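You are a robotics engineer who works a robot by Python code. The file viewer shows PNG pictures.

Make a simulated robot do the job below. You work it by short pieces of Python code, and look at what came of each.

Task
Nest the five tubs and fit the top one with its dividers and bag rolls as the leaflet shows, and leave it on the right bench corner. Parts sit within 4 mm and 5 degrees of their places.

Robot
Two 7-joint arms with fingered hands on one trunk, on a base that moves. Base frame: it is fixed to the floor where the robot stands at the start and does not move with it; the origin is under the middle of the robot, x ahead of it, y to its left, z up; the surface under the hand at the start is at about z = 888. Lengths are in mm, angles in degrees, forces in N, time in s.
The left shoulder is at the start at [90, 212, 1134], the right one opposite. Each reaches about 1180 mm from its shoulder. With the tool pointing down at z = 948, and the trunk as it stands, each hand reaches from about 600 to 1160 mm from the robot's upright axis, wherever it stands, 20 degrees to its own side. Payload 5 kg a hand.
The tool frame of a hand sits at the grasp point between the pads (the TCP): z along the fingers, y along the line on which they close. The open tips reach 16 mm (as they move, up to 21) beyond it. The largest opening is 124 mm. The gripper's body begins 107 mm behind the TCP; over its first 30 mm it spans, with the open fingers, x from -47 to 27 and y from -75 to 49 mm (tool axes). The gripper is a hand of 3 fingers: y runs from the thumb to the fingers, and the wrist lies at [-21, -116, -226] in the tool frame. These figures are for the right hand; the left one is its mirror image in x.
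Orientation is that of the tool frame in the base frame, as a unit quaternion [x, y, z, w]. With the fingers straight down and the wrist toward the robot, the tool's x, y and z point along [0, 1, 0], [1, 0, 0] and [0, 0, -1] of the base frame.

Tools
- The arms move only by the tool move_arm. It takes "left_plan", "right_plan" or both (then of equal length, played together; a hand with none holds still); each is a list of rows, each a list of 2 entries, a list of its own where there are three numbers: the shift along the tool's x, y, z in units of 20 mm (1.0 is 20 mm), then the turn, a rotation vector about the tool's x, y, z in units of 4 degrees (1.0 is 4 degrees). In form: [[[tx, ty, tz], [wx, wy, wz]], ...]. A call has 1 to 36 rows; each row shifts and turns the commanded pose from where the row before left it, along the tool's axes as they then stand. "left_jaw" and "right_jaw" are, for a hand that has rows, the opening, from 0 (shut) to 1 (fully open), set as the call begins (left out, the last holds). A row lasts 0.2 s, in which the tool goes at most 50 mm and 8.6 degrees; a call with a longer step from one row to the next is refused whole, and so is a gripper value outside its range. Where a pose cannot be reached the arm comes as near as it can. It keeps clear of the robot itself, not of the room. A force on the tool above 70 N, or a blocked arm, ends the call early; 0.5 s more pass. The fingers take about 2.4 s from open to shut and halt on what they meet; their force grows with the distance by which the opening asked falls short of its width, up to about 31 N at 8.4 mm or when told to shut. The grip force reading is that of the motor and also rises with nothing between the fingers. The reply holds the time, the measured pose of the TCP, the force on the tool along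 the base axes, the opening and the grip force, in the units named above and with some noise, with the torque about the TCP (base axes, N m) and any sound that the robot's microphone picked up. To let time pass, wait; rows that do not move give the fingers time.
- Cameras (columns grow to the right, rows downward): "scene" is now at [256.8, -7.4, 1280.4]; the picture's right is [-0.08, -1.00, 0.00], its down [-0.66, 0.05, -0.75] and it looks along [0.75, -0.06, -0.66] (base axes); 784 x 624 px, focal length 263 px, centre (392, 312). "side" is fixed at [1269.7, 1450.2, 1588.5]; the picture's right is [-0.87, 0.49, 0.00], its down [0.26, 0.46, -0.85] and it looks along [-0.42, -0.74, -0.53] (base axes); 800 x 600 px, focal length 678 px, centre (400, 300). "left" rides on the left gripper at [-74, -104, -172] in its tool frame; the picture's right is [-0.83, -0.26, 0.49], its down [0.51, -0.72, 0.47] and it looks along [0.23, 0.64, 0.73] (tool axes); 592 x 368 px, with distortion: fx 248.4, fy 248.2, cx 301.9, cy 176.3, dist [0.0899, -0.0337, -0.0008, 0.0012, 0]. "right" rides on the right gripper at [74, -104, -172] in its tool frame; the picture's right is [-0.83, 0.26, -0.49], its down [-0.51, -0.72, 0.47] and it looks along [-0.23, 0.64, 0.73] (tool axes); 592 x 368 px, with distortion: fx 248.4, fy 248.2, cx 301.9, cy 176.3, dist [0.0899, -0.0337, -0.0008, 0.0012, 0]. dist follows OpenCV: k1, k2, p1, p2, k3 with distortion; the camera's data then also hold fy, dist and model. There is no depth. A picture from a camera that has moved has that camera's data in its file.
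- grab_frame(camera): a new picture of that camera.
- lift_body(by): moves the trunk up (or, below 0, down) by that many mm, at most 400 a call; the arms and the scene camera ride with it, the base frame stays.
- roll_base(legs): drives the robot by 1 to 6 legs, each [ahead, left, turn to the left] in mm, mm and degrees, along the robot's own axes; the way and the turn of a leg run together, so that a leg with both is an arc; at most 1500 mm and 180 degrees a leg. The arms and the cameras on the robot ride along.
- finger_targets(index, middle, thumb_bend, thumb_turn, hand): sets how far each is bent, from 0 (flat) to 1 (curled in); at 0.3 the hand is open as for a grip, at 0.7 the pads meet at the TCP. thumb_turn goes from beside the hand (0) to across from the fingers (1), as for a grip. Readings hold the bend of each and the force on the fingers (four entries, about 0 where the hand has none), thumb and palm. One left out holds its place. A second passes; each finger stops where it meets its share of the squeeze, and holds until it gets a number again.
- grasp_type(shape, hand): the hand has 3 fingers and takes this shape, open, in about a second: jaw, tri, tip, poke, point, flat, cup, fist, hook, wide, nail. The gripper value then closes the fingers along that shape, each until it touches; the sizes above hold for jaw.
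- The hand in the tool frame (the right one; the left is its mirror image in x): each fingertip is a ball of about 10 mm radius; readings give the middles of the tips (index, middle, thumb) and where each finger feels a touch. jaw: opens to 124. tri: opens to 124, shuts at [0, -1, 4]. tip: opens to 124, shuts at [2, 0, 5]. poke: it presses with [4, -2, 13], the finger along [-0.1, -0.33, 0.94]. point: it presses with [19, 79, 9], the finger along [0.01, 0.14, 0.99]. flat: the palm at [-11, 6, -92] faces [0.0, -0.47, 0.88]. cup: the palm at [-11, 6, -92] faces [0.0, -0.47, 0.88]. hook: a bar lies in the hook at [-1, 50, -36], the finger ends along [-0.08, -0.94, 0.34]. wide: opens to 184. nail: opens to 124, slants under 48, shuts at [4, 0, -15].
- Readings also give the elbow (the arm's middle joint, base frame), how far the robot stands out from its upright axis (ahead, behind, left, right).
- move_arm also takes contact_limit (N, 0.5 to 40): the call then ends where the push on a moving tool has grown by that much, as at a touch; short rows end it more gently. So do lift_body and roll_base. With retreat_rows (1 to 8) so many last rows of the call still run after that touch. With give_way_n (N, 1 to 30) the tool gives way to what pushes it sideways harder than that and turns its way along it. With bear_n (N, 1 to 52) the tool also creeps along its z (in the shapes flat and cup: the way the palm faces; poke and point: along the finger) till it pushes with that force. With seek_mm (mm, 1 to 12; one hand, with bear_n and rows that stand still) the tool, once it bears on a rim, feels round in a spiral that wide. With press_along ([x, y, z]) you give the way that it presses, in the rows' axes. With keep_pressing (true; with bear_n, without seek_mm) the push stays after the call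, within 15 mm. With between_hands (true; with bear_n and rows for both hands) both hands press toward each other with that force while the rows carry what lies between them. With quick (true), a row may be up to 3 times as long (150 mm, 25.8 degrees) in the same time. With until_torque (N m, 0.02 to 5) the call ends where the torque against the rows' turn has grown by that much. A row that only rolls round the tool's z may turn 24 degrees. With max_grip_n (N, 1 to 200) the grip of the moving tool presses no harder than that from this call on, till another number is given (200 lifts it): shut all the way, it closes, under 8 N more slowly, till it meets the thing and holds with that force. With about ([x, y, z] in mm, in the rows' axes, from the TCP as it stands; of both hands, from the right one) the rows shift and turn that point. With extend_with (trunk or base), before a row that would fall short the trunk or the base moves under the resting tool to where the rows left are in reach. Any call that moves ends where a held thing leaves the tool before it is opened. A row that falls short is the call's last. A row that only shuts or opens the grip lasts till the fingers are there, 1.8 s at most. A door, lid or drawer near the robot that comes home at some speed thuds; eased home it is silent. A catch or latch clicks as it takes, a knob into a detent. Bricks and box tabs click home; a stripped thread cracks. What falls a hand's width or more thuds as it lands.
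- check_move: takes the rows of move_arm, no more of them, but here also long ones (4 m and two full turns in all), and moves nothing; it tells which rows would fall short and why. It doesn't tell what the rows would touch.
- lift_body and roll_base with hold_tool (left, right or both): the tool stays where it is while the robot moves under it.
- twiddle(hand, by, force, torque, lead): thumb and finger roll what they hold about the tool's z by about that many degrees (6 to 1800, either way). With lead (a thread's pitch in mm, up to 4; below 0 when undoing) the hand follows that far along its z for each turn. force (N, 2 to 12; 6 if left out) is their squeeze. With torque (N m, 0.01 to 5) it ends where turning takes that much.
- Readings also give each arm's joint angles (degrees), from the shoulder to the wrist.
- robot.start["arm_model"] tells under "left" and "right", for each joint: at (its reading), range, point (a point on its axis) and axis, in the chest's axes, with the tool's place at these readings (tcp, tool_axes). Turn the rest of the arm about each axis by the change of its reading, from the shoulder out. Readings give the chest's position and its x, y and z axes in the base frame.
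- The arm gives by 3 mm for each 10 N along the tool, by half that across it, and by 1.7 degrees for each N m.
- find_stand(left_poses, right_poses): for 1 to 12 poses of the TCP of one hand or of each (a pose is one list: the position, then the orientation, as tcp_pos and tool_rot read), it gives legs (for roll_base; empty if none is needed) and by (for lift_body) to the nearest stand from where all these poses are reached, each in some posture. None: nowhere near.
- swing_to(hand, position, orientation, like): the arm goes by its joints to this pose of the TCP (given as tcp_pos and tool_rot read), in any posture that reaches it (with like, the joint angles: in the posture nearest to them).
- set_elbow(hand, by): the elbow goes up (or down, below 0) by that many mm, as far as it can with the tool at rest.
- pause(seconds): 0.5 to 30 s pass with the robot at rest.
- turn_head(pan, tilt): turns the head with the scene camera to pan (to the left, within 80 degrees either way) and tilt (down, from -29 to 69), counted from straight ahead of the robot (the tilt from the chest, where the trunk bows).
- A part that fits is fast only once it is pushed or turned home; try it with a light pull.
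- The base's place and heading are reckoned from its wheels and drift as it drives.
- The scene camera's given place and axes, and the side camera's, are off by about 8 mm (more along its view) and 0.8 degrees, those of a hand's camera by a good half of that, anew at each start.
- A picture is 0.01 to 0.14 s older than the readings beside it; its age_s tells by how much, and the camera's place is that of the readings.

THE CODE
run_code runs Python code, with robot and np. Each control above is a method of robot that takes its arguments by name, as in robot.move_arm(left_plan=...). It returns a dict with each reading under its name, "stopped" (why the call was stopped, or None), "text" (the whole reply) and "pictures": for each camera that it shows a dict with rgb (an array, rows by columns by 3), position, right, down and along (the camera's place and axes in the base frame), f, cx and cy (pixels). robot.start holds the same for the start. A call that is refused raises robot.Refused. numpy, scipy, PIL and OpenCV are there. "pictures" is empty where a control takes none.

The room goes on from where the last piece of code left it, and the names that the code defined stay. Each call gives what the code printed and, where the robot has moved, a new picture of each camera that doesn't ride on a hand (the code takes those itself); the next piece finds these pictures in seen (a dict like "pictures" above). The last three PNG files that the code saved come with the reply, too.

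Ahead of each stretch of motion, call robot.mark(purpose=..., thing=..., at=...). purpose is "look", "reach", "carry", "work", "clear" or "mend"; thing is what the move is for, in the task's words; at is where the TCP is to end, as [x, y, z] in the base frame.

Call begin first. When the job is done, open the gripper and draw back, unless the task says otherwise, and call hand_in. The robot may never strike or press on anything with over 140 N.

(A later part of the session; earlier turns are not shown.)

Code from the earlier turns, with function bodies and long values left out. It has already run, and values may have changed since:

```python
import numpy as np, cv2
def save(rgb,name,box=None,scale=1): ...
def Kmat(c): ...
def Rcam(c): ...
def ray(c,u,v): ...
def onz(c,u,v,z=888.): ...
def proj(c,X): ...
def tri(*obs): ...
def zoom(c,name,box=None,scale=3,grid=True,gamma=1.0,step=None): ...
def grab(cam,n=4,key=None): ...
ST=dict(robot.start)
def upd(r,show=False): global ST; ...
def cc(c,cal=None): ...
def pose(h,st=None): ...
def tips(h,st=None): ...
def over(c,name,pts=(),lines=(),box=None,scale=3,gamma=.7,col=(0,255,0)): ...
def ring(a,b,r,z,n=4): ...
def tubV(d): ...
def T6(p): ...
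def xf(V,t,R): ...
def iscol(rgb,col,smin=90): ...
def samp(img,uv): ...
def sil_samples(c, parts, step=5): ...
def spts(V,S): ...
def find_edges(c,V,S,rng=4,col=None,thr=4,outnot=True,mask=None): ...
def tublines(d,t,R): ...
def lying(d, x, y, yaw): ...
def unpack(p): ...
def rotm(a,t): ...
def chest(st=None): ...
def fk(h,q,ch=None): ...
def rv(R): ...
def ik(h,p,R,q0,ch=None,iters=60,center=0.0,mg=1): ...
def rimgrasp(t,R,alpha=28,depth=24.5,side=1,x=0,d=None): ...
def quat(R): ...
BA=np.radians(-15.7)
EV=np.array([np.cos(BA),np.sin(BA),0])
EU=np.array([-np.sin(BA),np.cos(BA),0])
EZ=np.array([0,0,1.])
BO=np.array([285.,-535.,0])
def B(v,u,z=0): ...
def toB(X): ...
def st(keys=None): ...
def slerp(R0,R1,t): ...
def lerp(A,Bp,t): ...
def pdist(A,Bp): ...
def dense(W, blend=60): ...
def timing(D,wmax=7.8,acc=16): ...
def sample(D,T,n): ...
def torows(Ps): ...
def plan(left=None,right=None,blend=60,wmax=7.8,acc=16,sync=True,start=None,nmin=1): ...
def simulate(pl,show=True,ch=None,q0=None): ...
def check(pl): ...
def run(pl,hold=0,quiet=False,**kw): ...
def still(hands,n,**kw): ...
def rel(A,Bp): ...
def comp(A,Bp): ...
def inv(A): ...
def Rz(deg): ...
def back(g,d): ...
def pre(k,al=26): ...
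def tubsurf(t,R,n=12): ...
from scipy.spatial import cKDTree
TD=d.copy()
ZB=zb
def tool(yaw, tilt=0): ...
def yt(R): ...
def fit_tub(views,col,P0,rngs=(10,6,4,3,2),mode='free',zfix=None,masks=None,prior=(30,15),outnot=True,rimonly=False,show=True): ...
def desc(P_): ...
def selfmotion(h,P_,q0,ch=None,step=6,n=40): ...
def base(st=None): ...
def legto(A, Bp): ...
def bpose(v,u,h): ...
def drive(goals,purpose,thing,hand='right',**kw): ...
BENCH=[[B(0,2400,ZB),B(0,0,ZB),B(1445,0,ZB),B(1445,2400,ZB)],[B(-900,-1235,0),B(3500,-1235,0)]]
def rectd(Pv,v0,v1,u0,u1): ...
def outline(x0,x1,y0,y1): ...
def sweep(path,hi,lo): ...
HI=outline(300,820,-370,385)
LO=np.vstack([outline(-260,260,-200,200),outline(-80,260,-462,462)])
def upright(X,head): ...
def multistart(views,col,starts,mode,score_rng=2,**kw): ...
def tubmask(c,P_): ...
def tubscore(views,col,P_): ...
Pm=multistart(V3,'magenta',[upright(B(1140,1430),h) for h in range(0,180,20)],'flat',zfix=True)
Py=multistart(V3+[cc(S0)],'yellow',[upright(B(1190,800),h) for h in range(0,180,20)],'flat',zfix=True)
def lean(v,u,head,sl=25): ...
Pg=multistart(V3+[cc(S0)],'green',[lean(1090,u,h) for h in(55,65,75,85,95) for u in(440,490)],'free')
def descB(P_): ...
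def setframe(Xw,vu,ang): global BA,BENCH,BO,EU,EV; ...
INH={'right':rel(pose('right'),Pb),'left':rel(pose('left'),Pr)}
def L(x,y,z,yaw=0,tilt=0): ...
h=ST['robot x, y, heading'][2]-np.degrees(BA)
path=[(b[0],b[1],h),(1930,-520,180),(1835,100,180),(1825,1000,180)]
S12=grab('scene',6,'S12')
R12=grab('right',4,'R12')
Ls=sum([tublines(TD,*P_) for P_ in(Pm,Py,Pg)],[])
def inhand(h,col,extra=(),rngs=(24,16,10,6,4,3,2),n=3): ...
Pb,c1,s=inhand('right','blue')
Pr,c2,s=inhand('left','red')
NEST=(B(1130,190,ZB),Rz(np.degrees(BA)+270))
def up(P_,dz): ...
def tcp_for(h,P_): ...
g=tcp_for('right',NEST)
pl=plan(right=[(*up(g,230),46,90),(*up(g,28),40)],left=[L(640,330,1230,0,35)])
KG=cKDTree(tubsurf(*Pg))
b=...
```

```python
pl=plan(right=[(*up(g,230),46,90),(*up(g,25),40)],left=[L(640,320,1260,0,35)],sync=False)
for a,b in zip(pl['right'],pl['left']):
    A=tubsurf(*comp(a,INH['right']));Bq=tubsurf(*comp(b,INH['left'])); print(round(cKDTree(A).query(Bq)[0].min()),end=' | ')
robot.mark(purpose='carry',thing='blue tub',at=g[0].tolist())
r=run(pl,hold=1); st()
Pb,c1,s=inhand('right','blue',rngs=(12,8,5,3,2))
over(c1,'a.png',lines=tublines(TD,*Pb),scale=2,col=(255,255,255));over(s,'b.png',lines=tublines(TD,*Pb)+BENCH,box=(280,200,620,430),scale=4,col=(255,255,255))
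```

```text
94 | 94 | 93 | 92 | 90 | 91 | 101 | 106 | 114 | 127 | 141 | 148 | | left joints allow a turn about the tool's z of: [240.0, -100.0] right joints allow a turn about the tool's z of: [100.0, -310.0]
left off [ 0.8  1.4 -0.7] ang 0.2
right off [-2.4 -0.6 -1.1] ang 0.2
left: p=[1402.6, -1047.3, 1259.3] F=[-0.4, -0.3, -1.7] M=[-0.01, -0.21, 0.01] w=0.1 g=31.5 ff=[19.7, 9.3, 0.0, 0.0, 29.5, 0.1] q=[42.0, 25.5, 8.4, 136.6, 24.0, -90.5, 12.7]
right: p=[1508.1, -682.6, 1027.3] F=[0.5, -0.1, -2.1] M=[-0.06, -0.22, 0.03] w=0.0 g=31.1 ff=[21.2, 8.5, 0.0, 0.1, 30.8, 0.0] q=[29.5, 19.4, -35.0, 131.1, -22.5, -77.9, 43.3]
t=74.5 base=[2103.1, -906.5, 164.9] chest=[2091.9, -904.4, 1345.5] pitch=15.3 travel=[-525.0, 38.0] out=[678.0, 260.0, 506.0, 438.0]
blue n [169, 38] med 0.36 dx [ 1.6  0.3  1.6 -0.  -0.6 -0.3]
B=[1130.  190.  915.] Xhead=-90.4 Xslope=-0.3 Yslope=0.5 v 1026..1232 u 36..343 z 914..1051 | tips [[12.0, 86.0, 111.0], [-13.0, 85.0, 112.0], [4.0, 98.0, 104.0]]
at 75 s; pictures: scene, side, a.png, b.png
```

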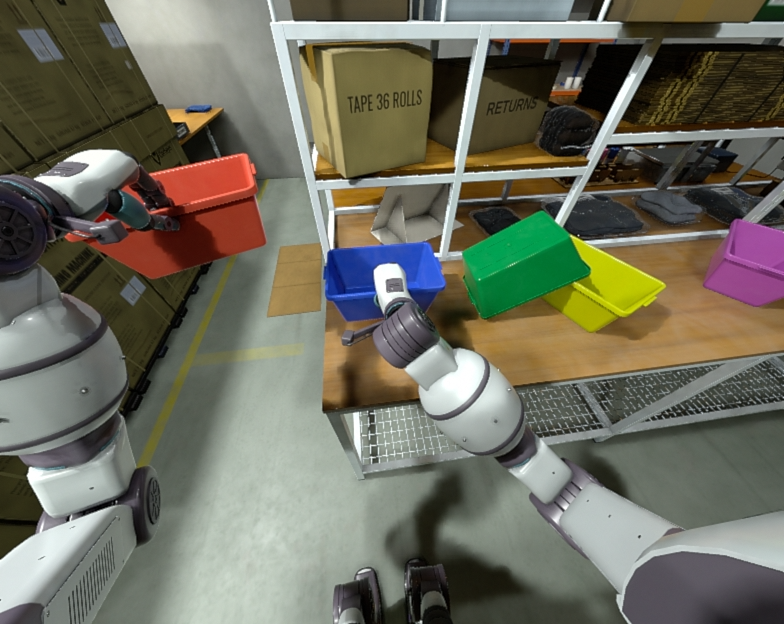

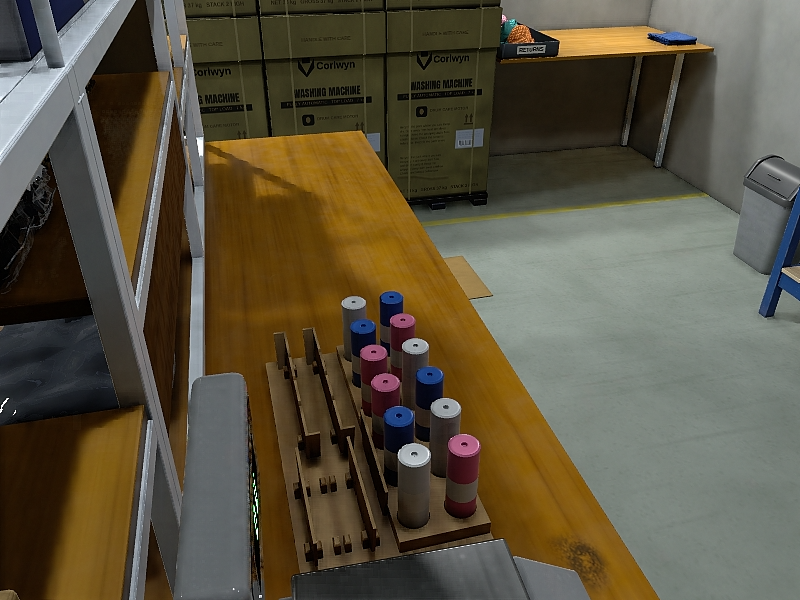

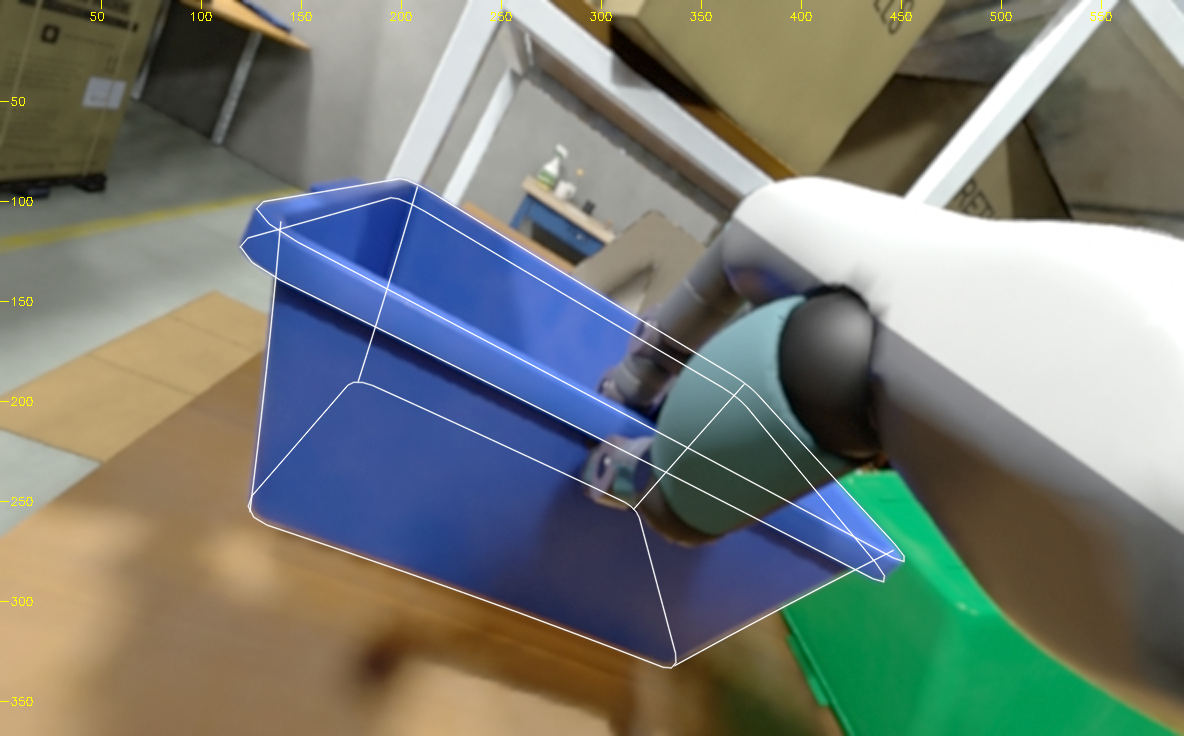

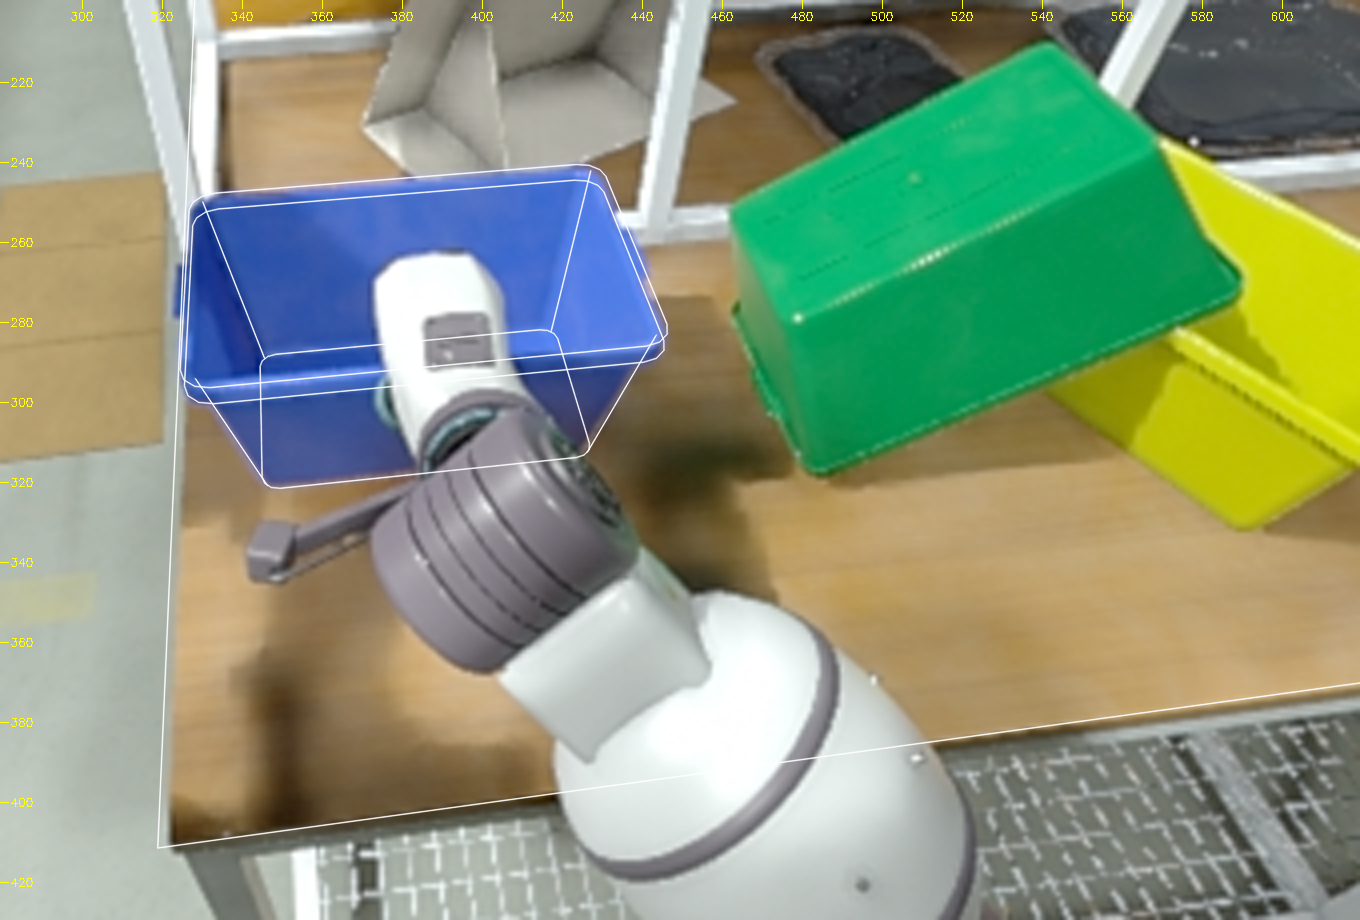

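```python
g=tcp_for('right',NEST)
pl=plan(right=[(*up(g,-4),8)])
r=run(pl,contact_limit=4); st()
print(descB(comp(pose('right'),INH['right'])))
```

```text
STOPPED stopped in row 4 (right hand): the force on the tool changed by as much as was asked; the commanded pose now lies on the row's line, as far along as the tool got
| right joints allow a turn about the tool's z of: [110.0, -310.0] stopped in row 4 (right hand): the force on the tool changed by as much as was asked; the commanded pose now lies on the row's line, as far along as the tool got
right off [0.2 0.3 8.6] ang 0.1
left: p=[1402.1, -1047.4, 1259.1] F=[-0.5, -0.2, -3.1] M=[-0.09, -0.16, -0.02] w=0.1 g=30.9 ff=[16.0, 17.1, 0.0, 0.1, 33.3, 0.1] q=[42.0, 25.5, 8.4, 136.6, 23.9, -90.6, 12.7]
right: p=[1509.4, -681.6, 1005.4] F=[-0.5, -0.4, -1.7] M=[0.04, -0.23, -0.01] w=0.0 g=31.3 ff=[20.9, 9.5, 0.0, 0.0, 31.4, 0.0] q=[27.5, 20.8, -35.6, 130.0, -24.1, -74.2, 45.8]
t=76.4 base=[2103.0, -906.5, 164.9] chest=[2092.3, -903.1, 1346.6] pitch=15.4 travel=[-525.0, 39.0] out=[680.0, 260.0, 506.0, 450.0]
B=[1130.  190.  894.] Xhead=-89.9 Xslope=-0.0 Yslope=0.1 v 1028..1232 u 37..343 z 894..1028
at 76 s; pictures: scene, side
```

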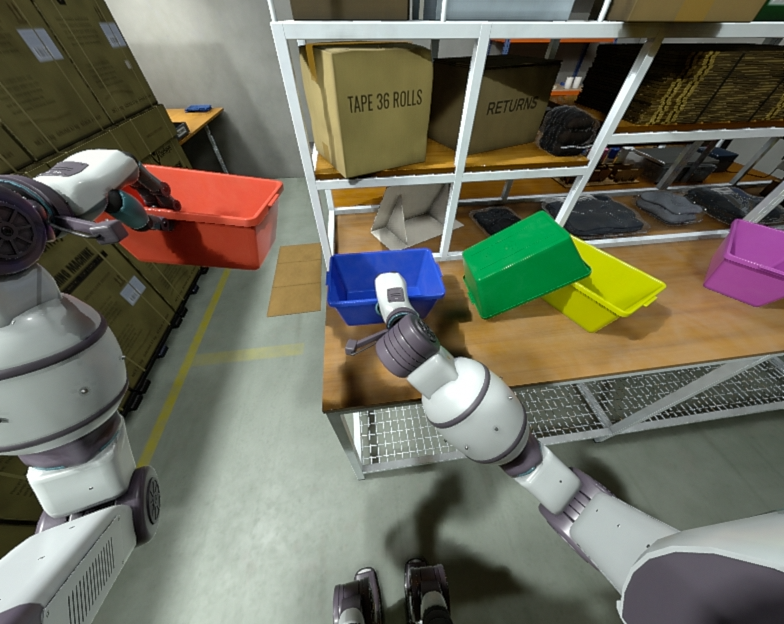

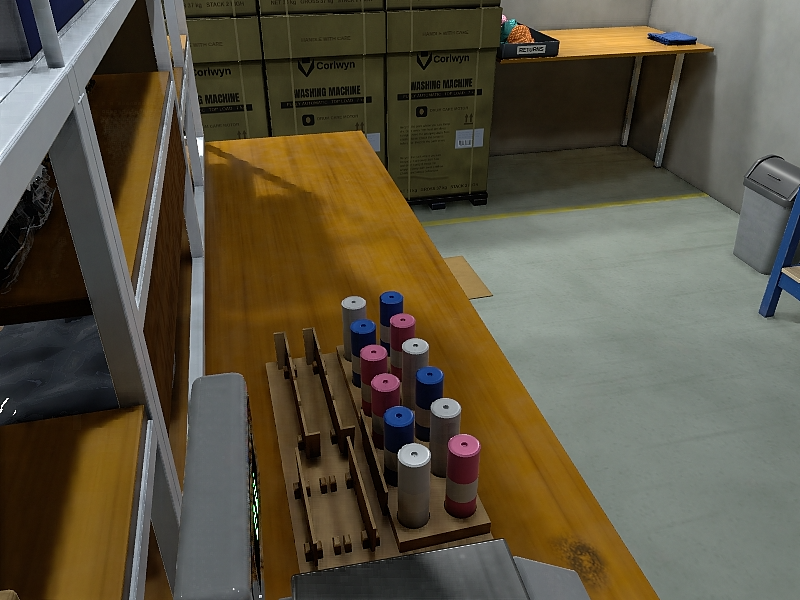

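```python
print(ST['left_fingertips'],ST['left_bend'],ST['right_fingertips'],ST['right_bend'])
c2=cc(grab('left',1)); s=cc(grab('scene',1))
P0=comp(pose('left'),INH['left']); pp=pose('left')[0]
def spin(P_,c,axis,deg): Q=rotm(axis,np.radians(deg)); return (c+Q@(P_[0]-c),Q@P_[1])
Pr=multistart([c2,s],'red',[spin(spin(P0,pp,EZ,a),pp,P0[1][:,1],b) for a in(-30,-15,0) for b in(-15,0,15)],'free')
print(descB(Pr),'| tips',xf(tips('left'),*inv(Pr)).round(0).tolist())
over(c2,'a.png',tips('left'),lines=tublines(TD,*Pr),scale=2,col=(255,255,255));over(s,'b.png',tips('left'),lines=tublines(TD,*Pr),box=(40,120,320,300),scale=4,col=(255,255,255))
```

```text
[[-12.1, 5.9, 4.4], [16.6, 9.3, 5.4], [5.7, -8.6, 1.9]] [0.71, 0.7, 0.7, 1.0] [[8.6, 4.1, 3.3], [-17.9, 7.5, 3.6], [-0.5, -10.0, 2.8]] [0.71, 0.71, 0.69, 1.0]
red [np.float64(0.92), np.float64(0.92), np.float64(0.92), np.float64(0.92), np.float64(0.9)]
B=[1125. -205. 1138.] Xhead=-96.4 Xslope=7.7 Yslope=4.7 v 1000..1233 u -346..-27 z 1117..1299 | tips [[-14.0, 86.0, 117.0], [14.0, 85.0, 114.0], [1.0, 100.0, 107.0]]
at 76 s; pictures: a.png, b.png
```

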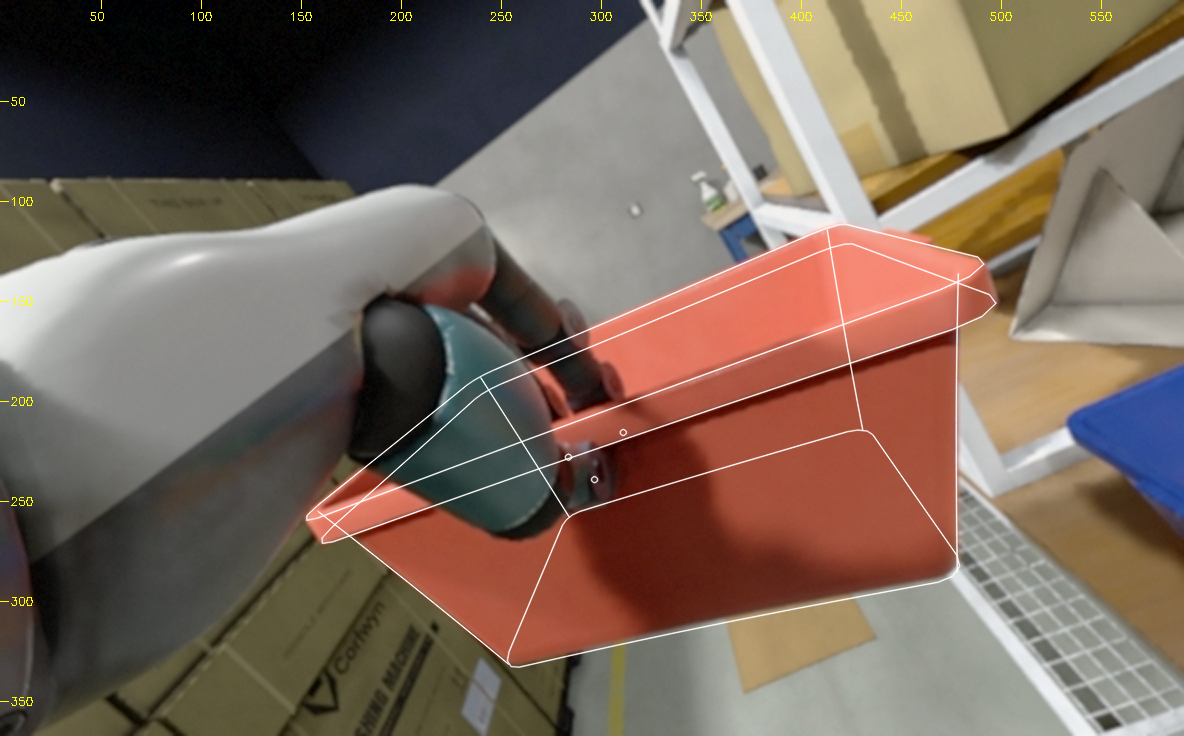

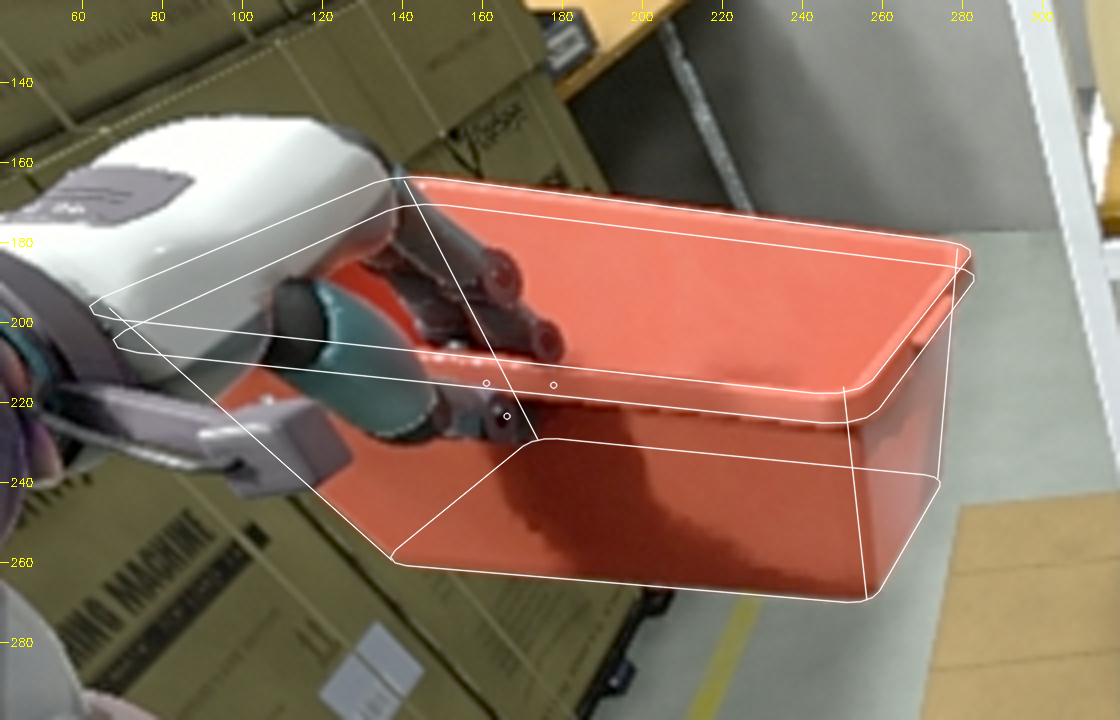

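```python
def release_path(h,dz=45,bk=25):
    p_,R_=pose(h); y=R_[:,1].copy(); y[2]=0; y/=np.linalg.norm(y); return (p_+EZ*dz-y*bk*.4,R_),(p_+EZ*(dz+60)-y*bk*3,R_)
robot.mark(purpose='clear',thing='blue tub',at=L(600,-300,1230)[0].tolist())
r=run({'right':[pose('right'),up(pose('right'),-2),up(pose('right'),-4)]},hold=2,right_jaw=.38,quiet=True); print(ST['right_grip_width'],ST['right_wrist_force'],ST['left_fingertips'])
a,b=release_path('right')
pl=plan(right=[(*a,25,20),(*b,46,50),L(600,-300,1230,0,25)]); simulate(pl)
print([round(KG.query(xf(np.array([[0,35,5],[0,-35,5],[0,55,-40]]),*P_))[0].min()) for P_ in pl['right']])
r=run(pl); st(); print(ST['left_fingertips'])
S13=grab('scene',5,'S13');R13=grab('right',3,'R13');L13=grab('left',1,'L13')
NB=fit_tub([cc(S13),cc(R13)],'blue',NEST,mode='flat',zfix=True); print(descB(NB))
Pr=multistart([cc(L13),cc(S13)],'red',[spin(P0,pp,EZ,a) for a in(-20,-10,0,10)],'free'); print(descB(Pr))
over(cc(S13),'a.png',lines=tublines(TD,*NB)+tublines(TD,*Pr),box=(40,120,500,360),scale=3,col=(255,255,255))
```

```text
| right joints allow a turn about the tool's z of: [110.0, -310.0]
30.1 [0.4, -0.6, -0.7] [[-10.0, 6.1, 3.3], [16.6, 9.3, 5.4], [5.6, -8.3, 3.0]]
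right 12 rows err [23.2  1.7] q end [ 42.  47.  -2. 140.  35. -92.  35.] margin [ 94.  39. 112.   1. 129.  18. 127.] elbow [2045. -311. 1063.]
[232, 231, 233, 239, 249, 237, 214, 197, 184, 177, 174, 172, 172]
| right hand out of reach, approached as far as the arm can: row 5 (row 5: joint 4 at its end (1 is at the shoulder); short by 17.0 mm and 0.0 degrees) right joints allow a turn about the tool's z of: [90.0, 0.0]
right off [ -27.7 -222.2 -120.6] ang 9.2
left: p=[1403.3, -1046.7, 1258.9] F=[0.4, -0.4, -3.0] M=[-0.03, -0.21, 0.01] w=0.1 g=31.0 ff=[21.0, 8.3, 0.0, 0.0, 30.3, 0.1] q=[42.2, 25.5, 8.4, 136.7, 24.0, -90.7, 12.7]
right: p=[1574.4, -682.8, 1109.4] F=[-0.4, 0.7, 0.0] M=[-0.02, 0.01, 0.01] w=45.4 g=0.0 ff=[0.0, 0.0, 0.1, 0.0, 0.0, 0.1] q=[32.2, 19.4, -33.5, 144.0, -18.7, -91.4, 37.3]
t=79.3 base=[2103.1, -906.4, 164.9] chest=[2092.5, -901.6, 1347.0] pitch=15.4 travel=[-525.0, 39.0] out=[679.0, 260.0, 506.0, 440.0]
[[-4.8, 9.2, 5.5], [18.0, 3.2, 1.6], [-2.9, -8.9, 2.9]]
blue n [30, 119] med 0.44 dx [-1.5  2.8 -0.   0.   0.  -1.1]
B=[1128.  192.  889.] Xhead=-91.1 Xslope=0.0 Yslope=0.0 v 1023..1233 u 38..346 z 889..1024
red [np.float64(0.92), np.float64(0.92), np.float64(0.79), np.float64(0.66)]
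B=[1118. -211. 1145.] Xhead=-75.3 Xslope=-2.2 Yslope=-0.1 v 986..1252 u -385..-47 z 1140..1285
at 79 s; pictures: scene, side, a.png
```

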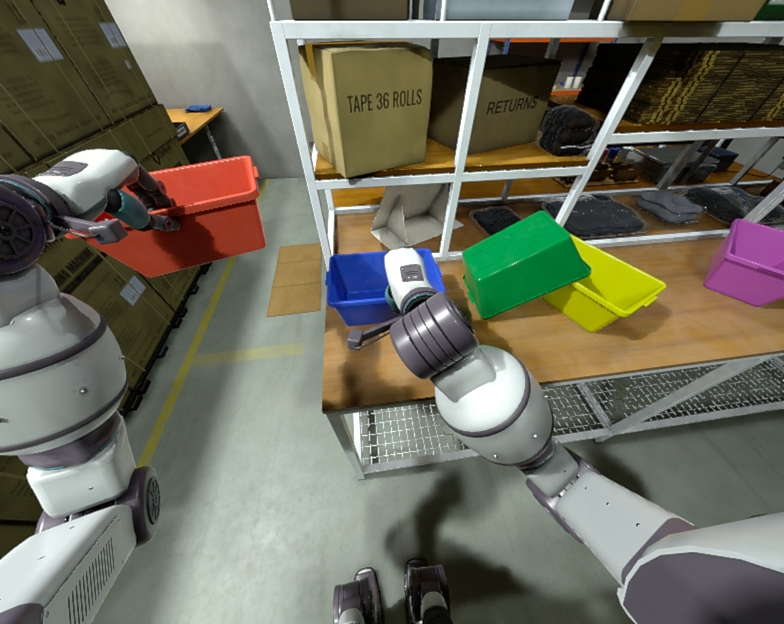

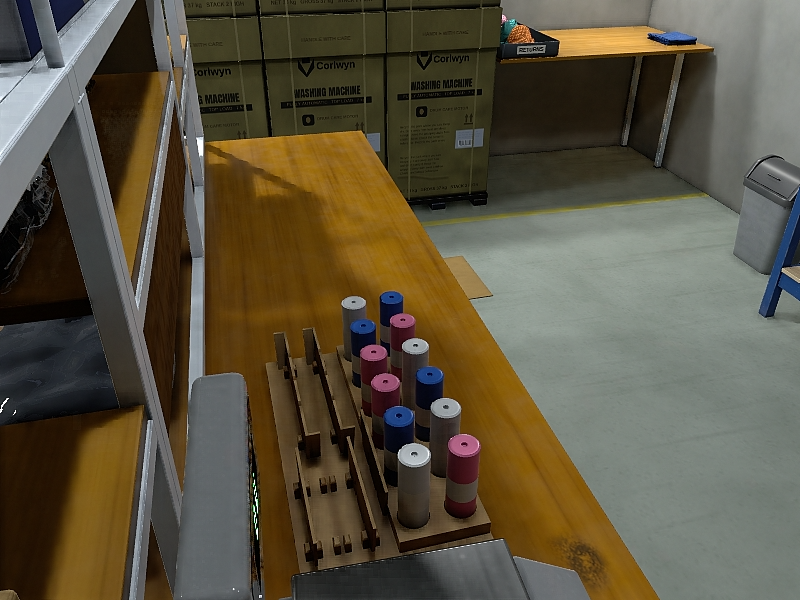

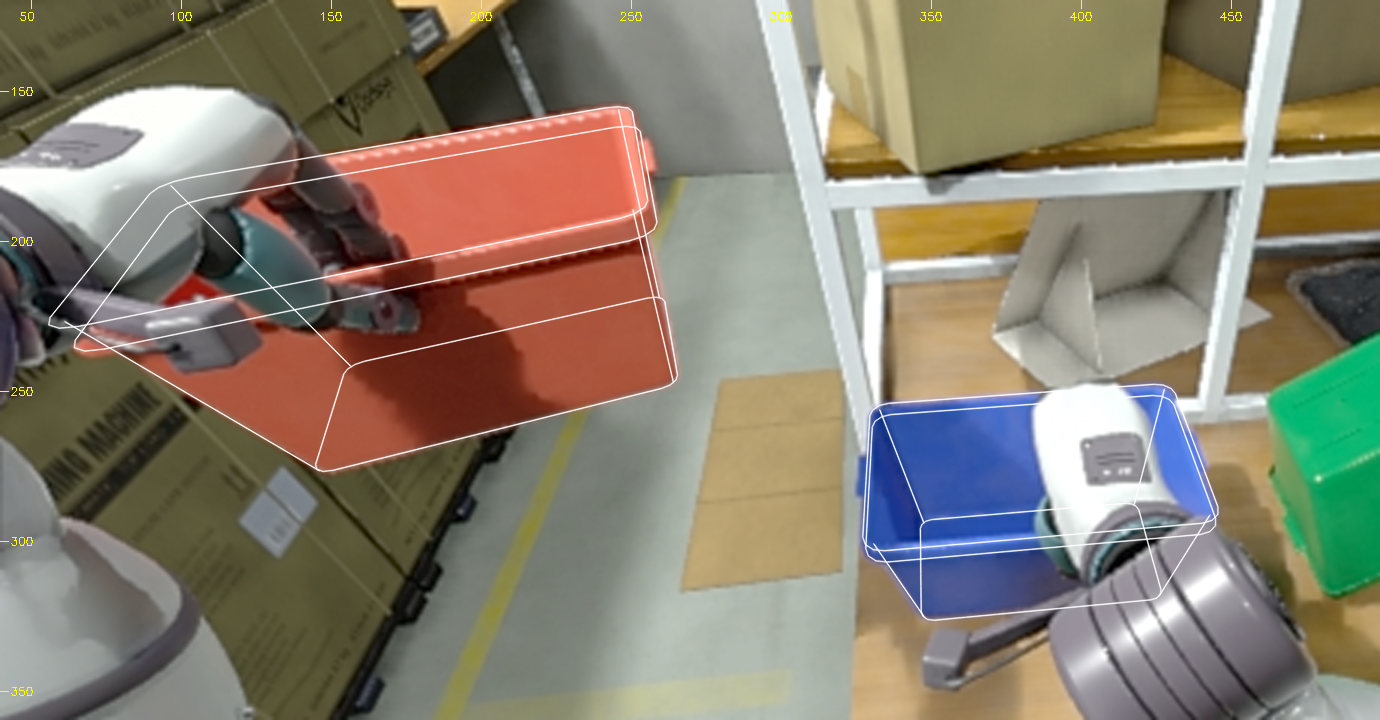

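```python
def safe(pl,tol=3):
    ok=True
    for h,Ps in pl.items():
        q=np.array(ST[h+'_joint angles'])
        for i,P_ in enumerate(Ps[1:]):
            q,e1,e2=ik(h,P_[0],P_[1],q,iters=16,center=.1,mg=.3)
            if e1>tol or e2>1.5: print('own IK short',h,i+1,round(e1,1),round(e2,1)); ok=False; break
    kw={}
    for h,Ps in pl.items():
        if len(Ps)>37: Ps=[Ps[i] for i in np.linspace(0,len(Ps)-1,37).round().astype(int)]
        kw[h+'_plan']=torows(Ps)
    t=robot.check_move(**kw)['text']
    if 'every row is in reach' not in t: print(t); raise RuntimeError('not in reach')
    return ok
PA=(B(1125,-205,1138),None)
Pa=spin(spin(spin(Pr,pose('left')[0],EZ,-10.5),pose('left')[0],Pr[1][:,1],-4.5),pose('left')[0],Pr[1][:,0],2.3); print(descB(Pa))
INH['left']=rel(pose('left'),Pa)
PITCH=14.
gl=tcp_for('left',up(NB,PITCH)); print(rel(base(),gl)[0],yt(gl[1]))
pl=plan(right=[L(615,-300,1235,0,22)],left=[(*up(gl,215),46,60),(*up(gl,140),30)],sync=False); simulate(pl); safe(pl)
KB=cKDTree(tubsurf(*NB))
for a,b in zip(pl['right'],pl['left']):
    A=tubsurf(*comp(b,INH['left'])); print(round(cKDTree(A).query(xf(np.array([[0,35,5],[0,-35,5],[74,-104,-172],[30,50,-80]]),*a))[0].min()),round(KB.query(A)[0].min()),round(KG.query(a[0])[0]),end=' | ')
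robot.mark(purpose='carry',thing='red tub',at=gl[0].tolist())
r=run(pl); st(); print(ST['left_fingertips'])
Pr,c2,s=inhand('left','red',rngs=(30,24,20,16,10,6,4,3,2),n=1); INH['left']=rel(gl,up(NB,PITCH))
over(c2,'a.png',lines=tublines(TD,*Pr)+tublines(TD,*NB),scale=2,col=(255,255,255));over(s,'b.png',lines=tublines(TD,*NB)+tublines(TD,*Pr),box=(240,160,520,360),scale=4,col=(255,255,255))
```

```text
B=[1123. -201. 1140.] Xhead=-85.9 Xslope=1.8 Yslope=3.0 v 1004..1228 u -356..-39 z 1133..1284
[ 630.5  -63.9 1017.6] (np.float64(-200.3), np.float64(37.9), np.float64(-1.5))
left 13 rows err [0. 0.] q end [ 46.  10. -44. 131. -19. -88.  38.] margin [108.  31. 103.   4. 140.  18. 134.] elbow [ 1752. -1087.   944.]
right 13 rows err [13.7  0.9] q end [ 49.  57. -13. 136.  40. -87.  44.] margin [ 99.  42. 115.   1. 124.  17. 128.] elbow [2058. -262. 1140.]
own IK short right 1 3.1 0.2
right hand would fall short: row 1, 2, 3, 4, 5 (row 1: joint 4 at its end (1 is at the shoulder); short by 6.0 mm and 0.0 degrees; another posture of the arm reaches the last pose; with extend_with the robot looks for a place from which the rows are in reach)
left fingertips at the last pose, as now bent (base frame): [[1502.0, -673.0, 1159.0], [1500.0, -697.0, 1157.0], [1516.0, -680.0, 1149.0]]
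right fingertips at the last pose, as now bent (base frame): [[1555.0, -456.0, 1242.0], [1561.0, -433.0, 1242.0], [1619.0, -464.0, 1217.0]]
Traceback (most recent call last):
  File "code33", line 21, in <module>
    pl=plan(right=[L(615,-300,1235,0,22)],left=[(*up(gl,215),46,60),(*up(gl,140),30)],sync=False); simulate(pl); safe(pl)
                                                                                                                 ~~~~^^^^
  File "code33", line 14, in safe
    if 'every row is in reach' not in t: print(t); raise RuntimeError('not in reach')
                                                   ^^^^^^^^^^^^^^^^^^^^^^^^^^^^^^^^^^
RuntimeError: not in reach
at 79 s; pictures: scene, side
```

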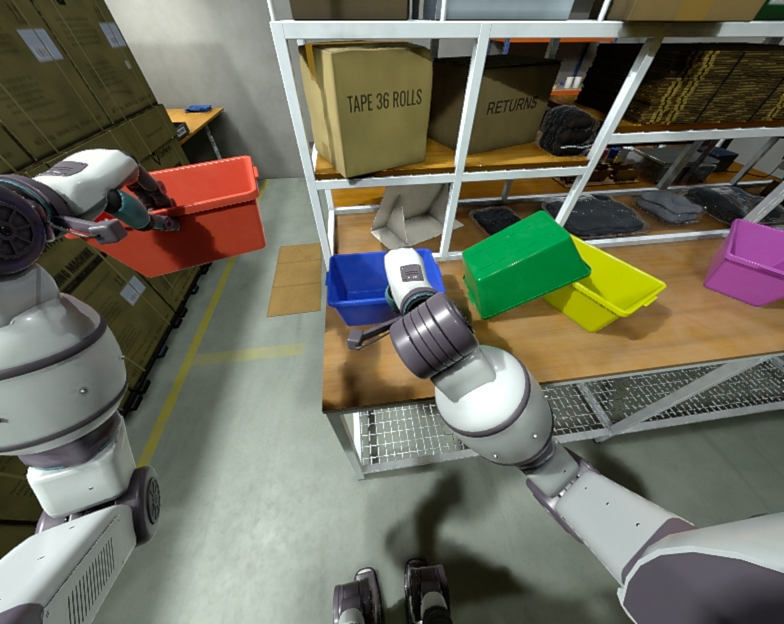

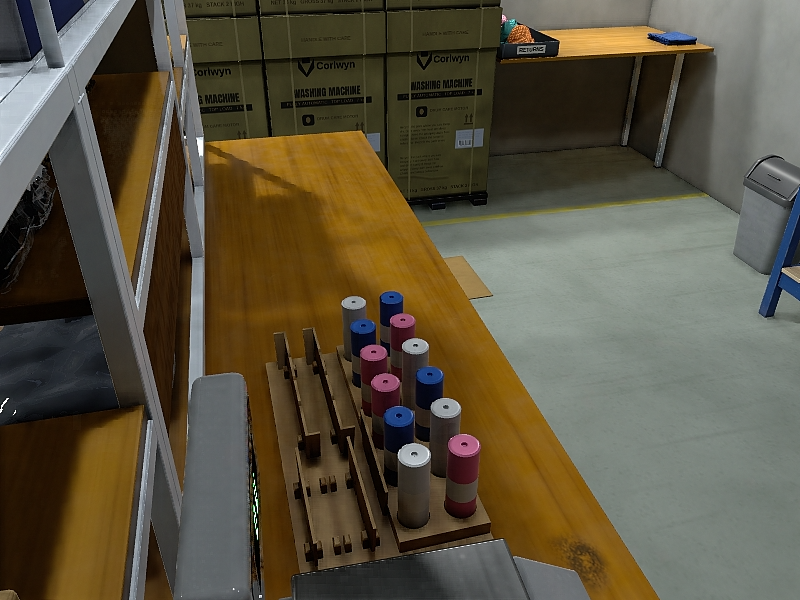

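```python
pl=plan(right=[L(620,-130,1175,0,24),L(630,-330,1240,0,18)],left=[(*up(gl,215),46,60),(*up(gl,140),30)],sync=False); simulate(pl); safe(pl)
KB=cKDTree(tubsurf(*NB)); ds=[]
HANDP=np.array([[0,35,5],[0,-35,5],[74,-104,-172],[30,50,-80],[0,55,-40]])
for a,b in zip(pl['right'],pl['left']):
    A=tubsurf(*comp(b,INH['left'])); ds.append([cKDTree(A).query(xf(HANDP,*a))[0].min(),KB.query(A)[0].min(),KG.query(xf(HANDP,*a))[0].min()])
print(np.array(ds).T.round(0)); assert np.min(ds,0)[0]>50 and np.min(ds,0)[2]>40
robot.mark(purpose='carry',thing='red tub',at=gl[0].tolist())
r=run(pl); st(); print(ST['left_fingertips'])
Pr,c2,s=inhand('left','red',rngs=(30,24,20,16,10,6,4,3,2),n=1); INH['left']=rel(gl,up(NB,PITCH))
over(c2,'a.png',lines=tublines(TD,*Pr)+tublines(TD,*NB),scale=2,col=(255,255,255));over(s,'b.png',lines=tublines(TD,*NB)+tublines(TD,*Pr),box=(240,160,520,360),scale=4,col=(255,255,255))
```

```text
left 13 rows err [0. 0.] q end [ 46.  10. -44. 131. -19. -88.  38.] margin [108.  31. 103.   4. 140.  18. 134.] elbow [ 1752. -1087.   944.]
right 13 rows err [3.3 0.2] q end [ 52.  59. -13. 131.  46. -87.  41.] margin [100.  41. 116.   1. 118.  11. 131.] elbow [2061. -253. 1160.]
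[[238. 227. 208. 189. 182. 183. 186. 188. 176. 151. 126. 116. 123. 127.]
 [163. 154. 136. 115. 105. 103. 102. 101.  99.  97.  83.  60.  39.  32.]
 [240. 235. 228. 213. 195. 181. 172. 166. 161. 159. 159. 159. 159. 159.]]
| left joints allow a turn about the tool's z of: [320.0, -80.0] right joints allow a turn about the tool's z of: [30.0, -220.0]
left off [-0.7 -1.3 -1.7] ang 0.3
right off [ 0.7 -0.4 -1.4] ang 0.3
left: p=[1510.3, -681.8, 1155.9] F=[-0.8, -0.2, -2.2] M=[-0.11, -0.2, -0.02] w=0.1 g=30.6 ff=[19.7, 10.3, 0.0, 0.1, 30.8, 0.0] q=[49.8, 13.5, -47.4, 131.3, -16.8, -89.4, 43.8]
right: p=[1581.5, -424.1, 1238.6] F=[0.4, -0.2, -0.1] M=[0.01, 0.0, 0.01] w=45.4 g=0.0 ff=[0.1, 0.0, 0.0, 0.1, 0.0, 0.1] q=[48.4, 34.8, 3.6, 130.9, 34.7, -104.0, 20.4]
t=82.4 base=[2103.1, -906.5, 164.9] chest=[2091.4, -903.8, 1345.3] pitch=15.4 travel=[-525.0, 39.0] out=[699.0, 260.0, 390.0, 576.0]
[[-8.1, 8.1, 5.4], [15.0, 7.6, 5.0], [-2.2, -9.1, 2.7]]
red n [177, 49] med 0.71 dx [ 0.7  4.1  5.2  0.8  1.1 -2. ]
B=[1125.  196. 1047.] Xhead=-93.3 Xslope=-0.4 Yslope=-1.4 v 1018..1238 u 38..352 z 1045..1185 | tips [[-5.0, 86.0, 112.0], [18.0, 86.0, 111.0], [1.0, 101.0, 104.0]]
at 82 s; pictures: scene, side, a.png, b.png
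```

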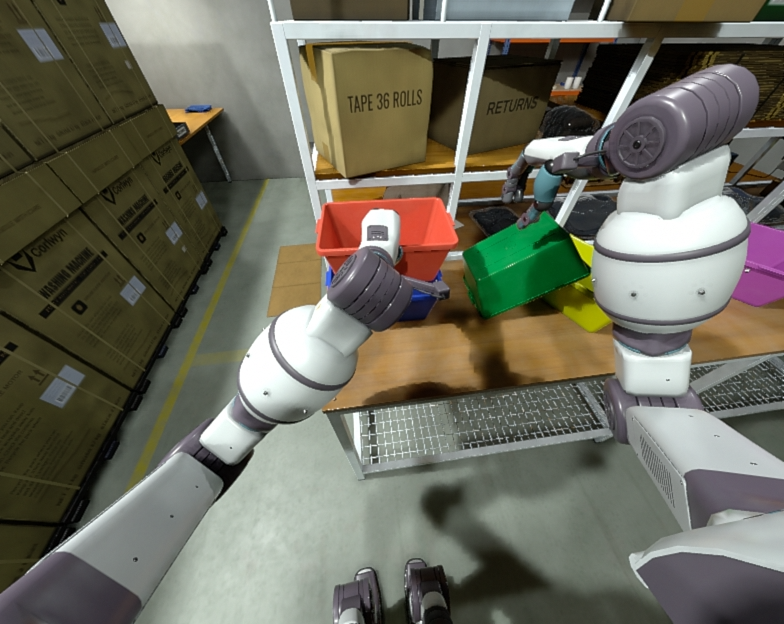

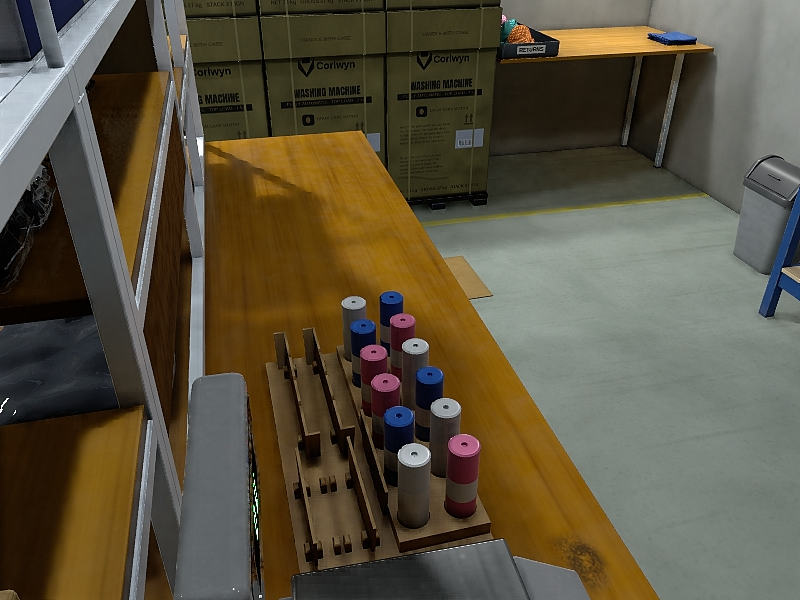

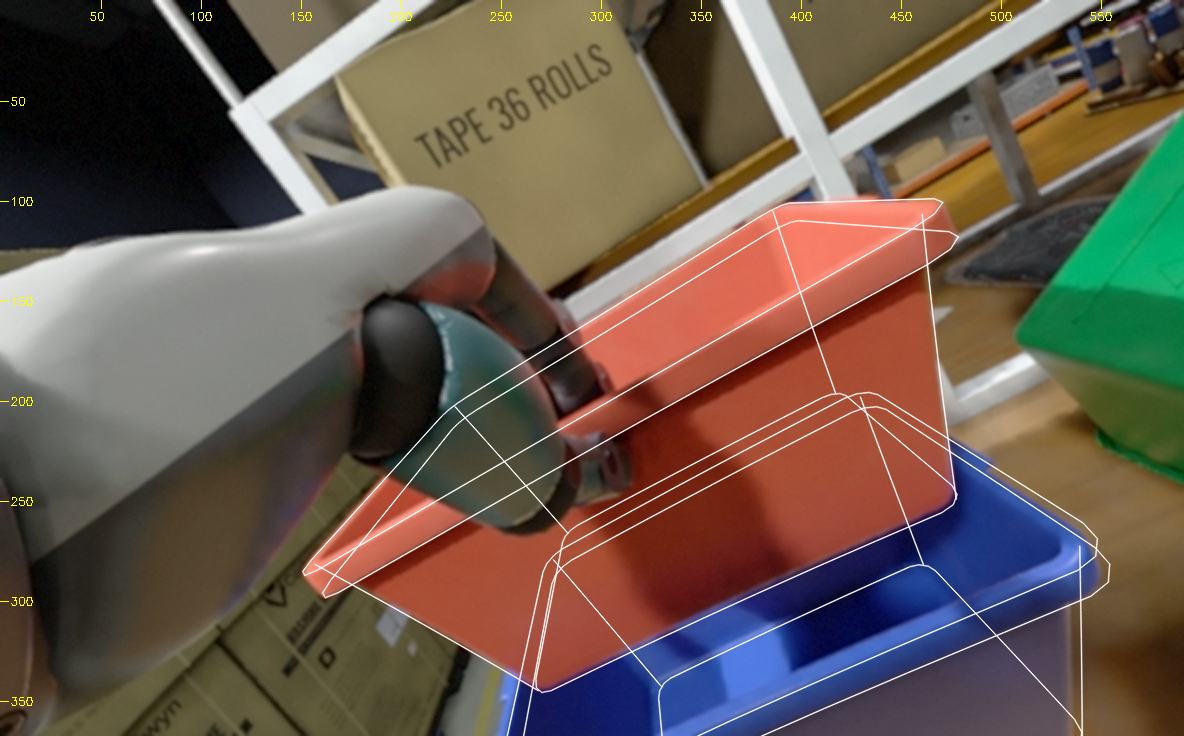

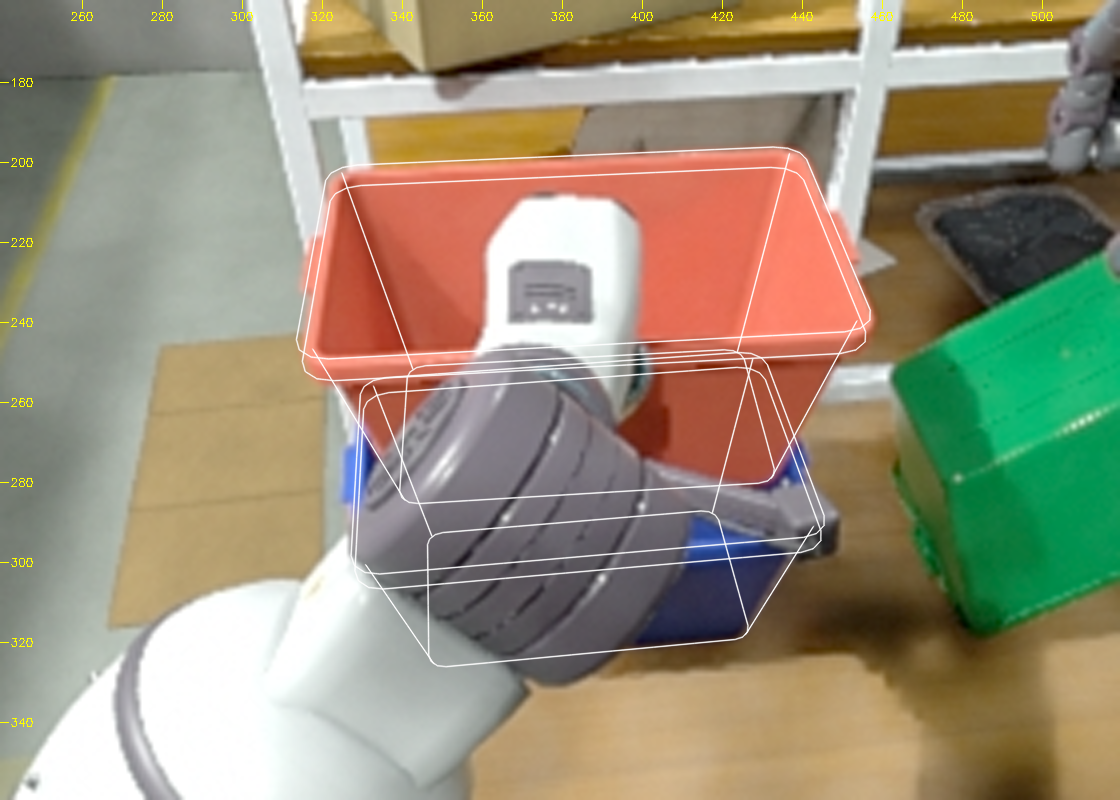

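```python
gl2=(gl[0]-EU*2.5,gl[1])
pl=plan(left=[(*up(gl2,60),30,10),(*up(gl2,30),14)]); safe(pl)
r=run(pl); st(); print(ST['left_fingertips'])
Pr,c2,s=inhand('left','red',rngs=(12,8,5,3,2),n=1)
over(c2,'a.png',lines=tublines(TD,*Pr)+tublines(TD,*NB),scale=2,col=(255,255,255)); zoom(grab('right',2),'b.png',None,2,gamma=.7)
```

```text
| left joints allow a turn about the tool's z of: [320.0, -100.0]
left off [0.2 2.1 1.4] ang 0.4
left: p=[1510.6, -680.8, 1049.0] F=[0.1, 0.2, -2.0] M=[-0.1, -0.21, -0.05] w=0.1 g=31.0 ff=[22.0, 10.9, 0.1, 0.0, 30.9, 0.1] q=[40.8, 17.5, -51.3, 126.7, -25.1, -78.1, 51.0]
right: p=[1581.5, -424.1, 1238.4] F=[-0.3, 0.1, -0.1] M=[0.01, 0.01, 0.02] w=45.4 g=0.0 ff=[0.1, 0.0, 0.1, 0.0, 0.0, 0.0] q=[48.4, 34.7, 3.6, 130.8, 34.7, -104.0, 20.4]
t=84.0 base=[2103.1, -906.5, 164.9] chest=[2091.5, -903.8, 1345.4] pitch=15.4 travel=[-525.0, 39.0] out=[699.0, 260.0, 417.0, 576.0]
[[-4.3, 8.8, 4.3], [15.0, 7.6, 5.0], [0.6, -8.2, 2.5]]
red n [55, 19] med 0.55 dx [-0.2 -4.4  4.7  0.6  2.  -0.4]
B=[1125.  187.  940.] Xhead=-91.0 Xslope=0.0 Yslope=-2.2 v 1025..1235 u 33..341 z 937..1078 | tips [[-7.0, 84.0, 115.0], [12.0, 84.0, 113.0], [-1.0, 99.0, 106.0]]
at 84 s; pictures: scene, side, a.png, b.png
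```

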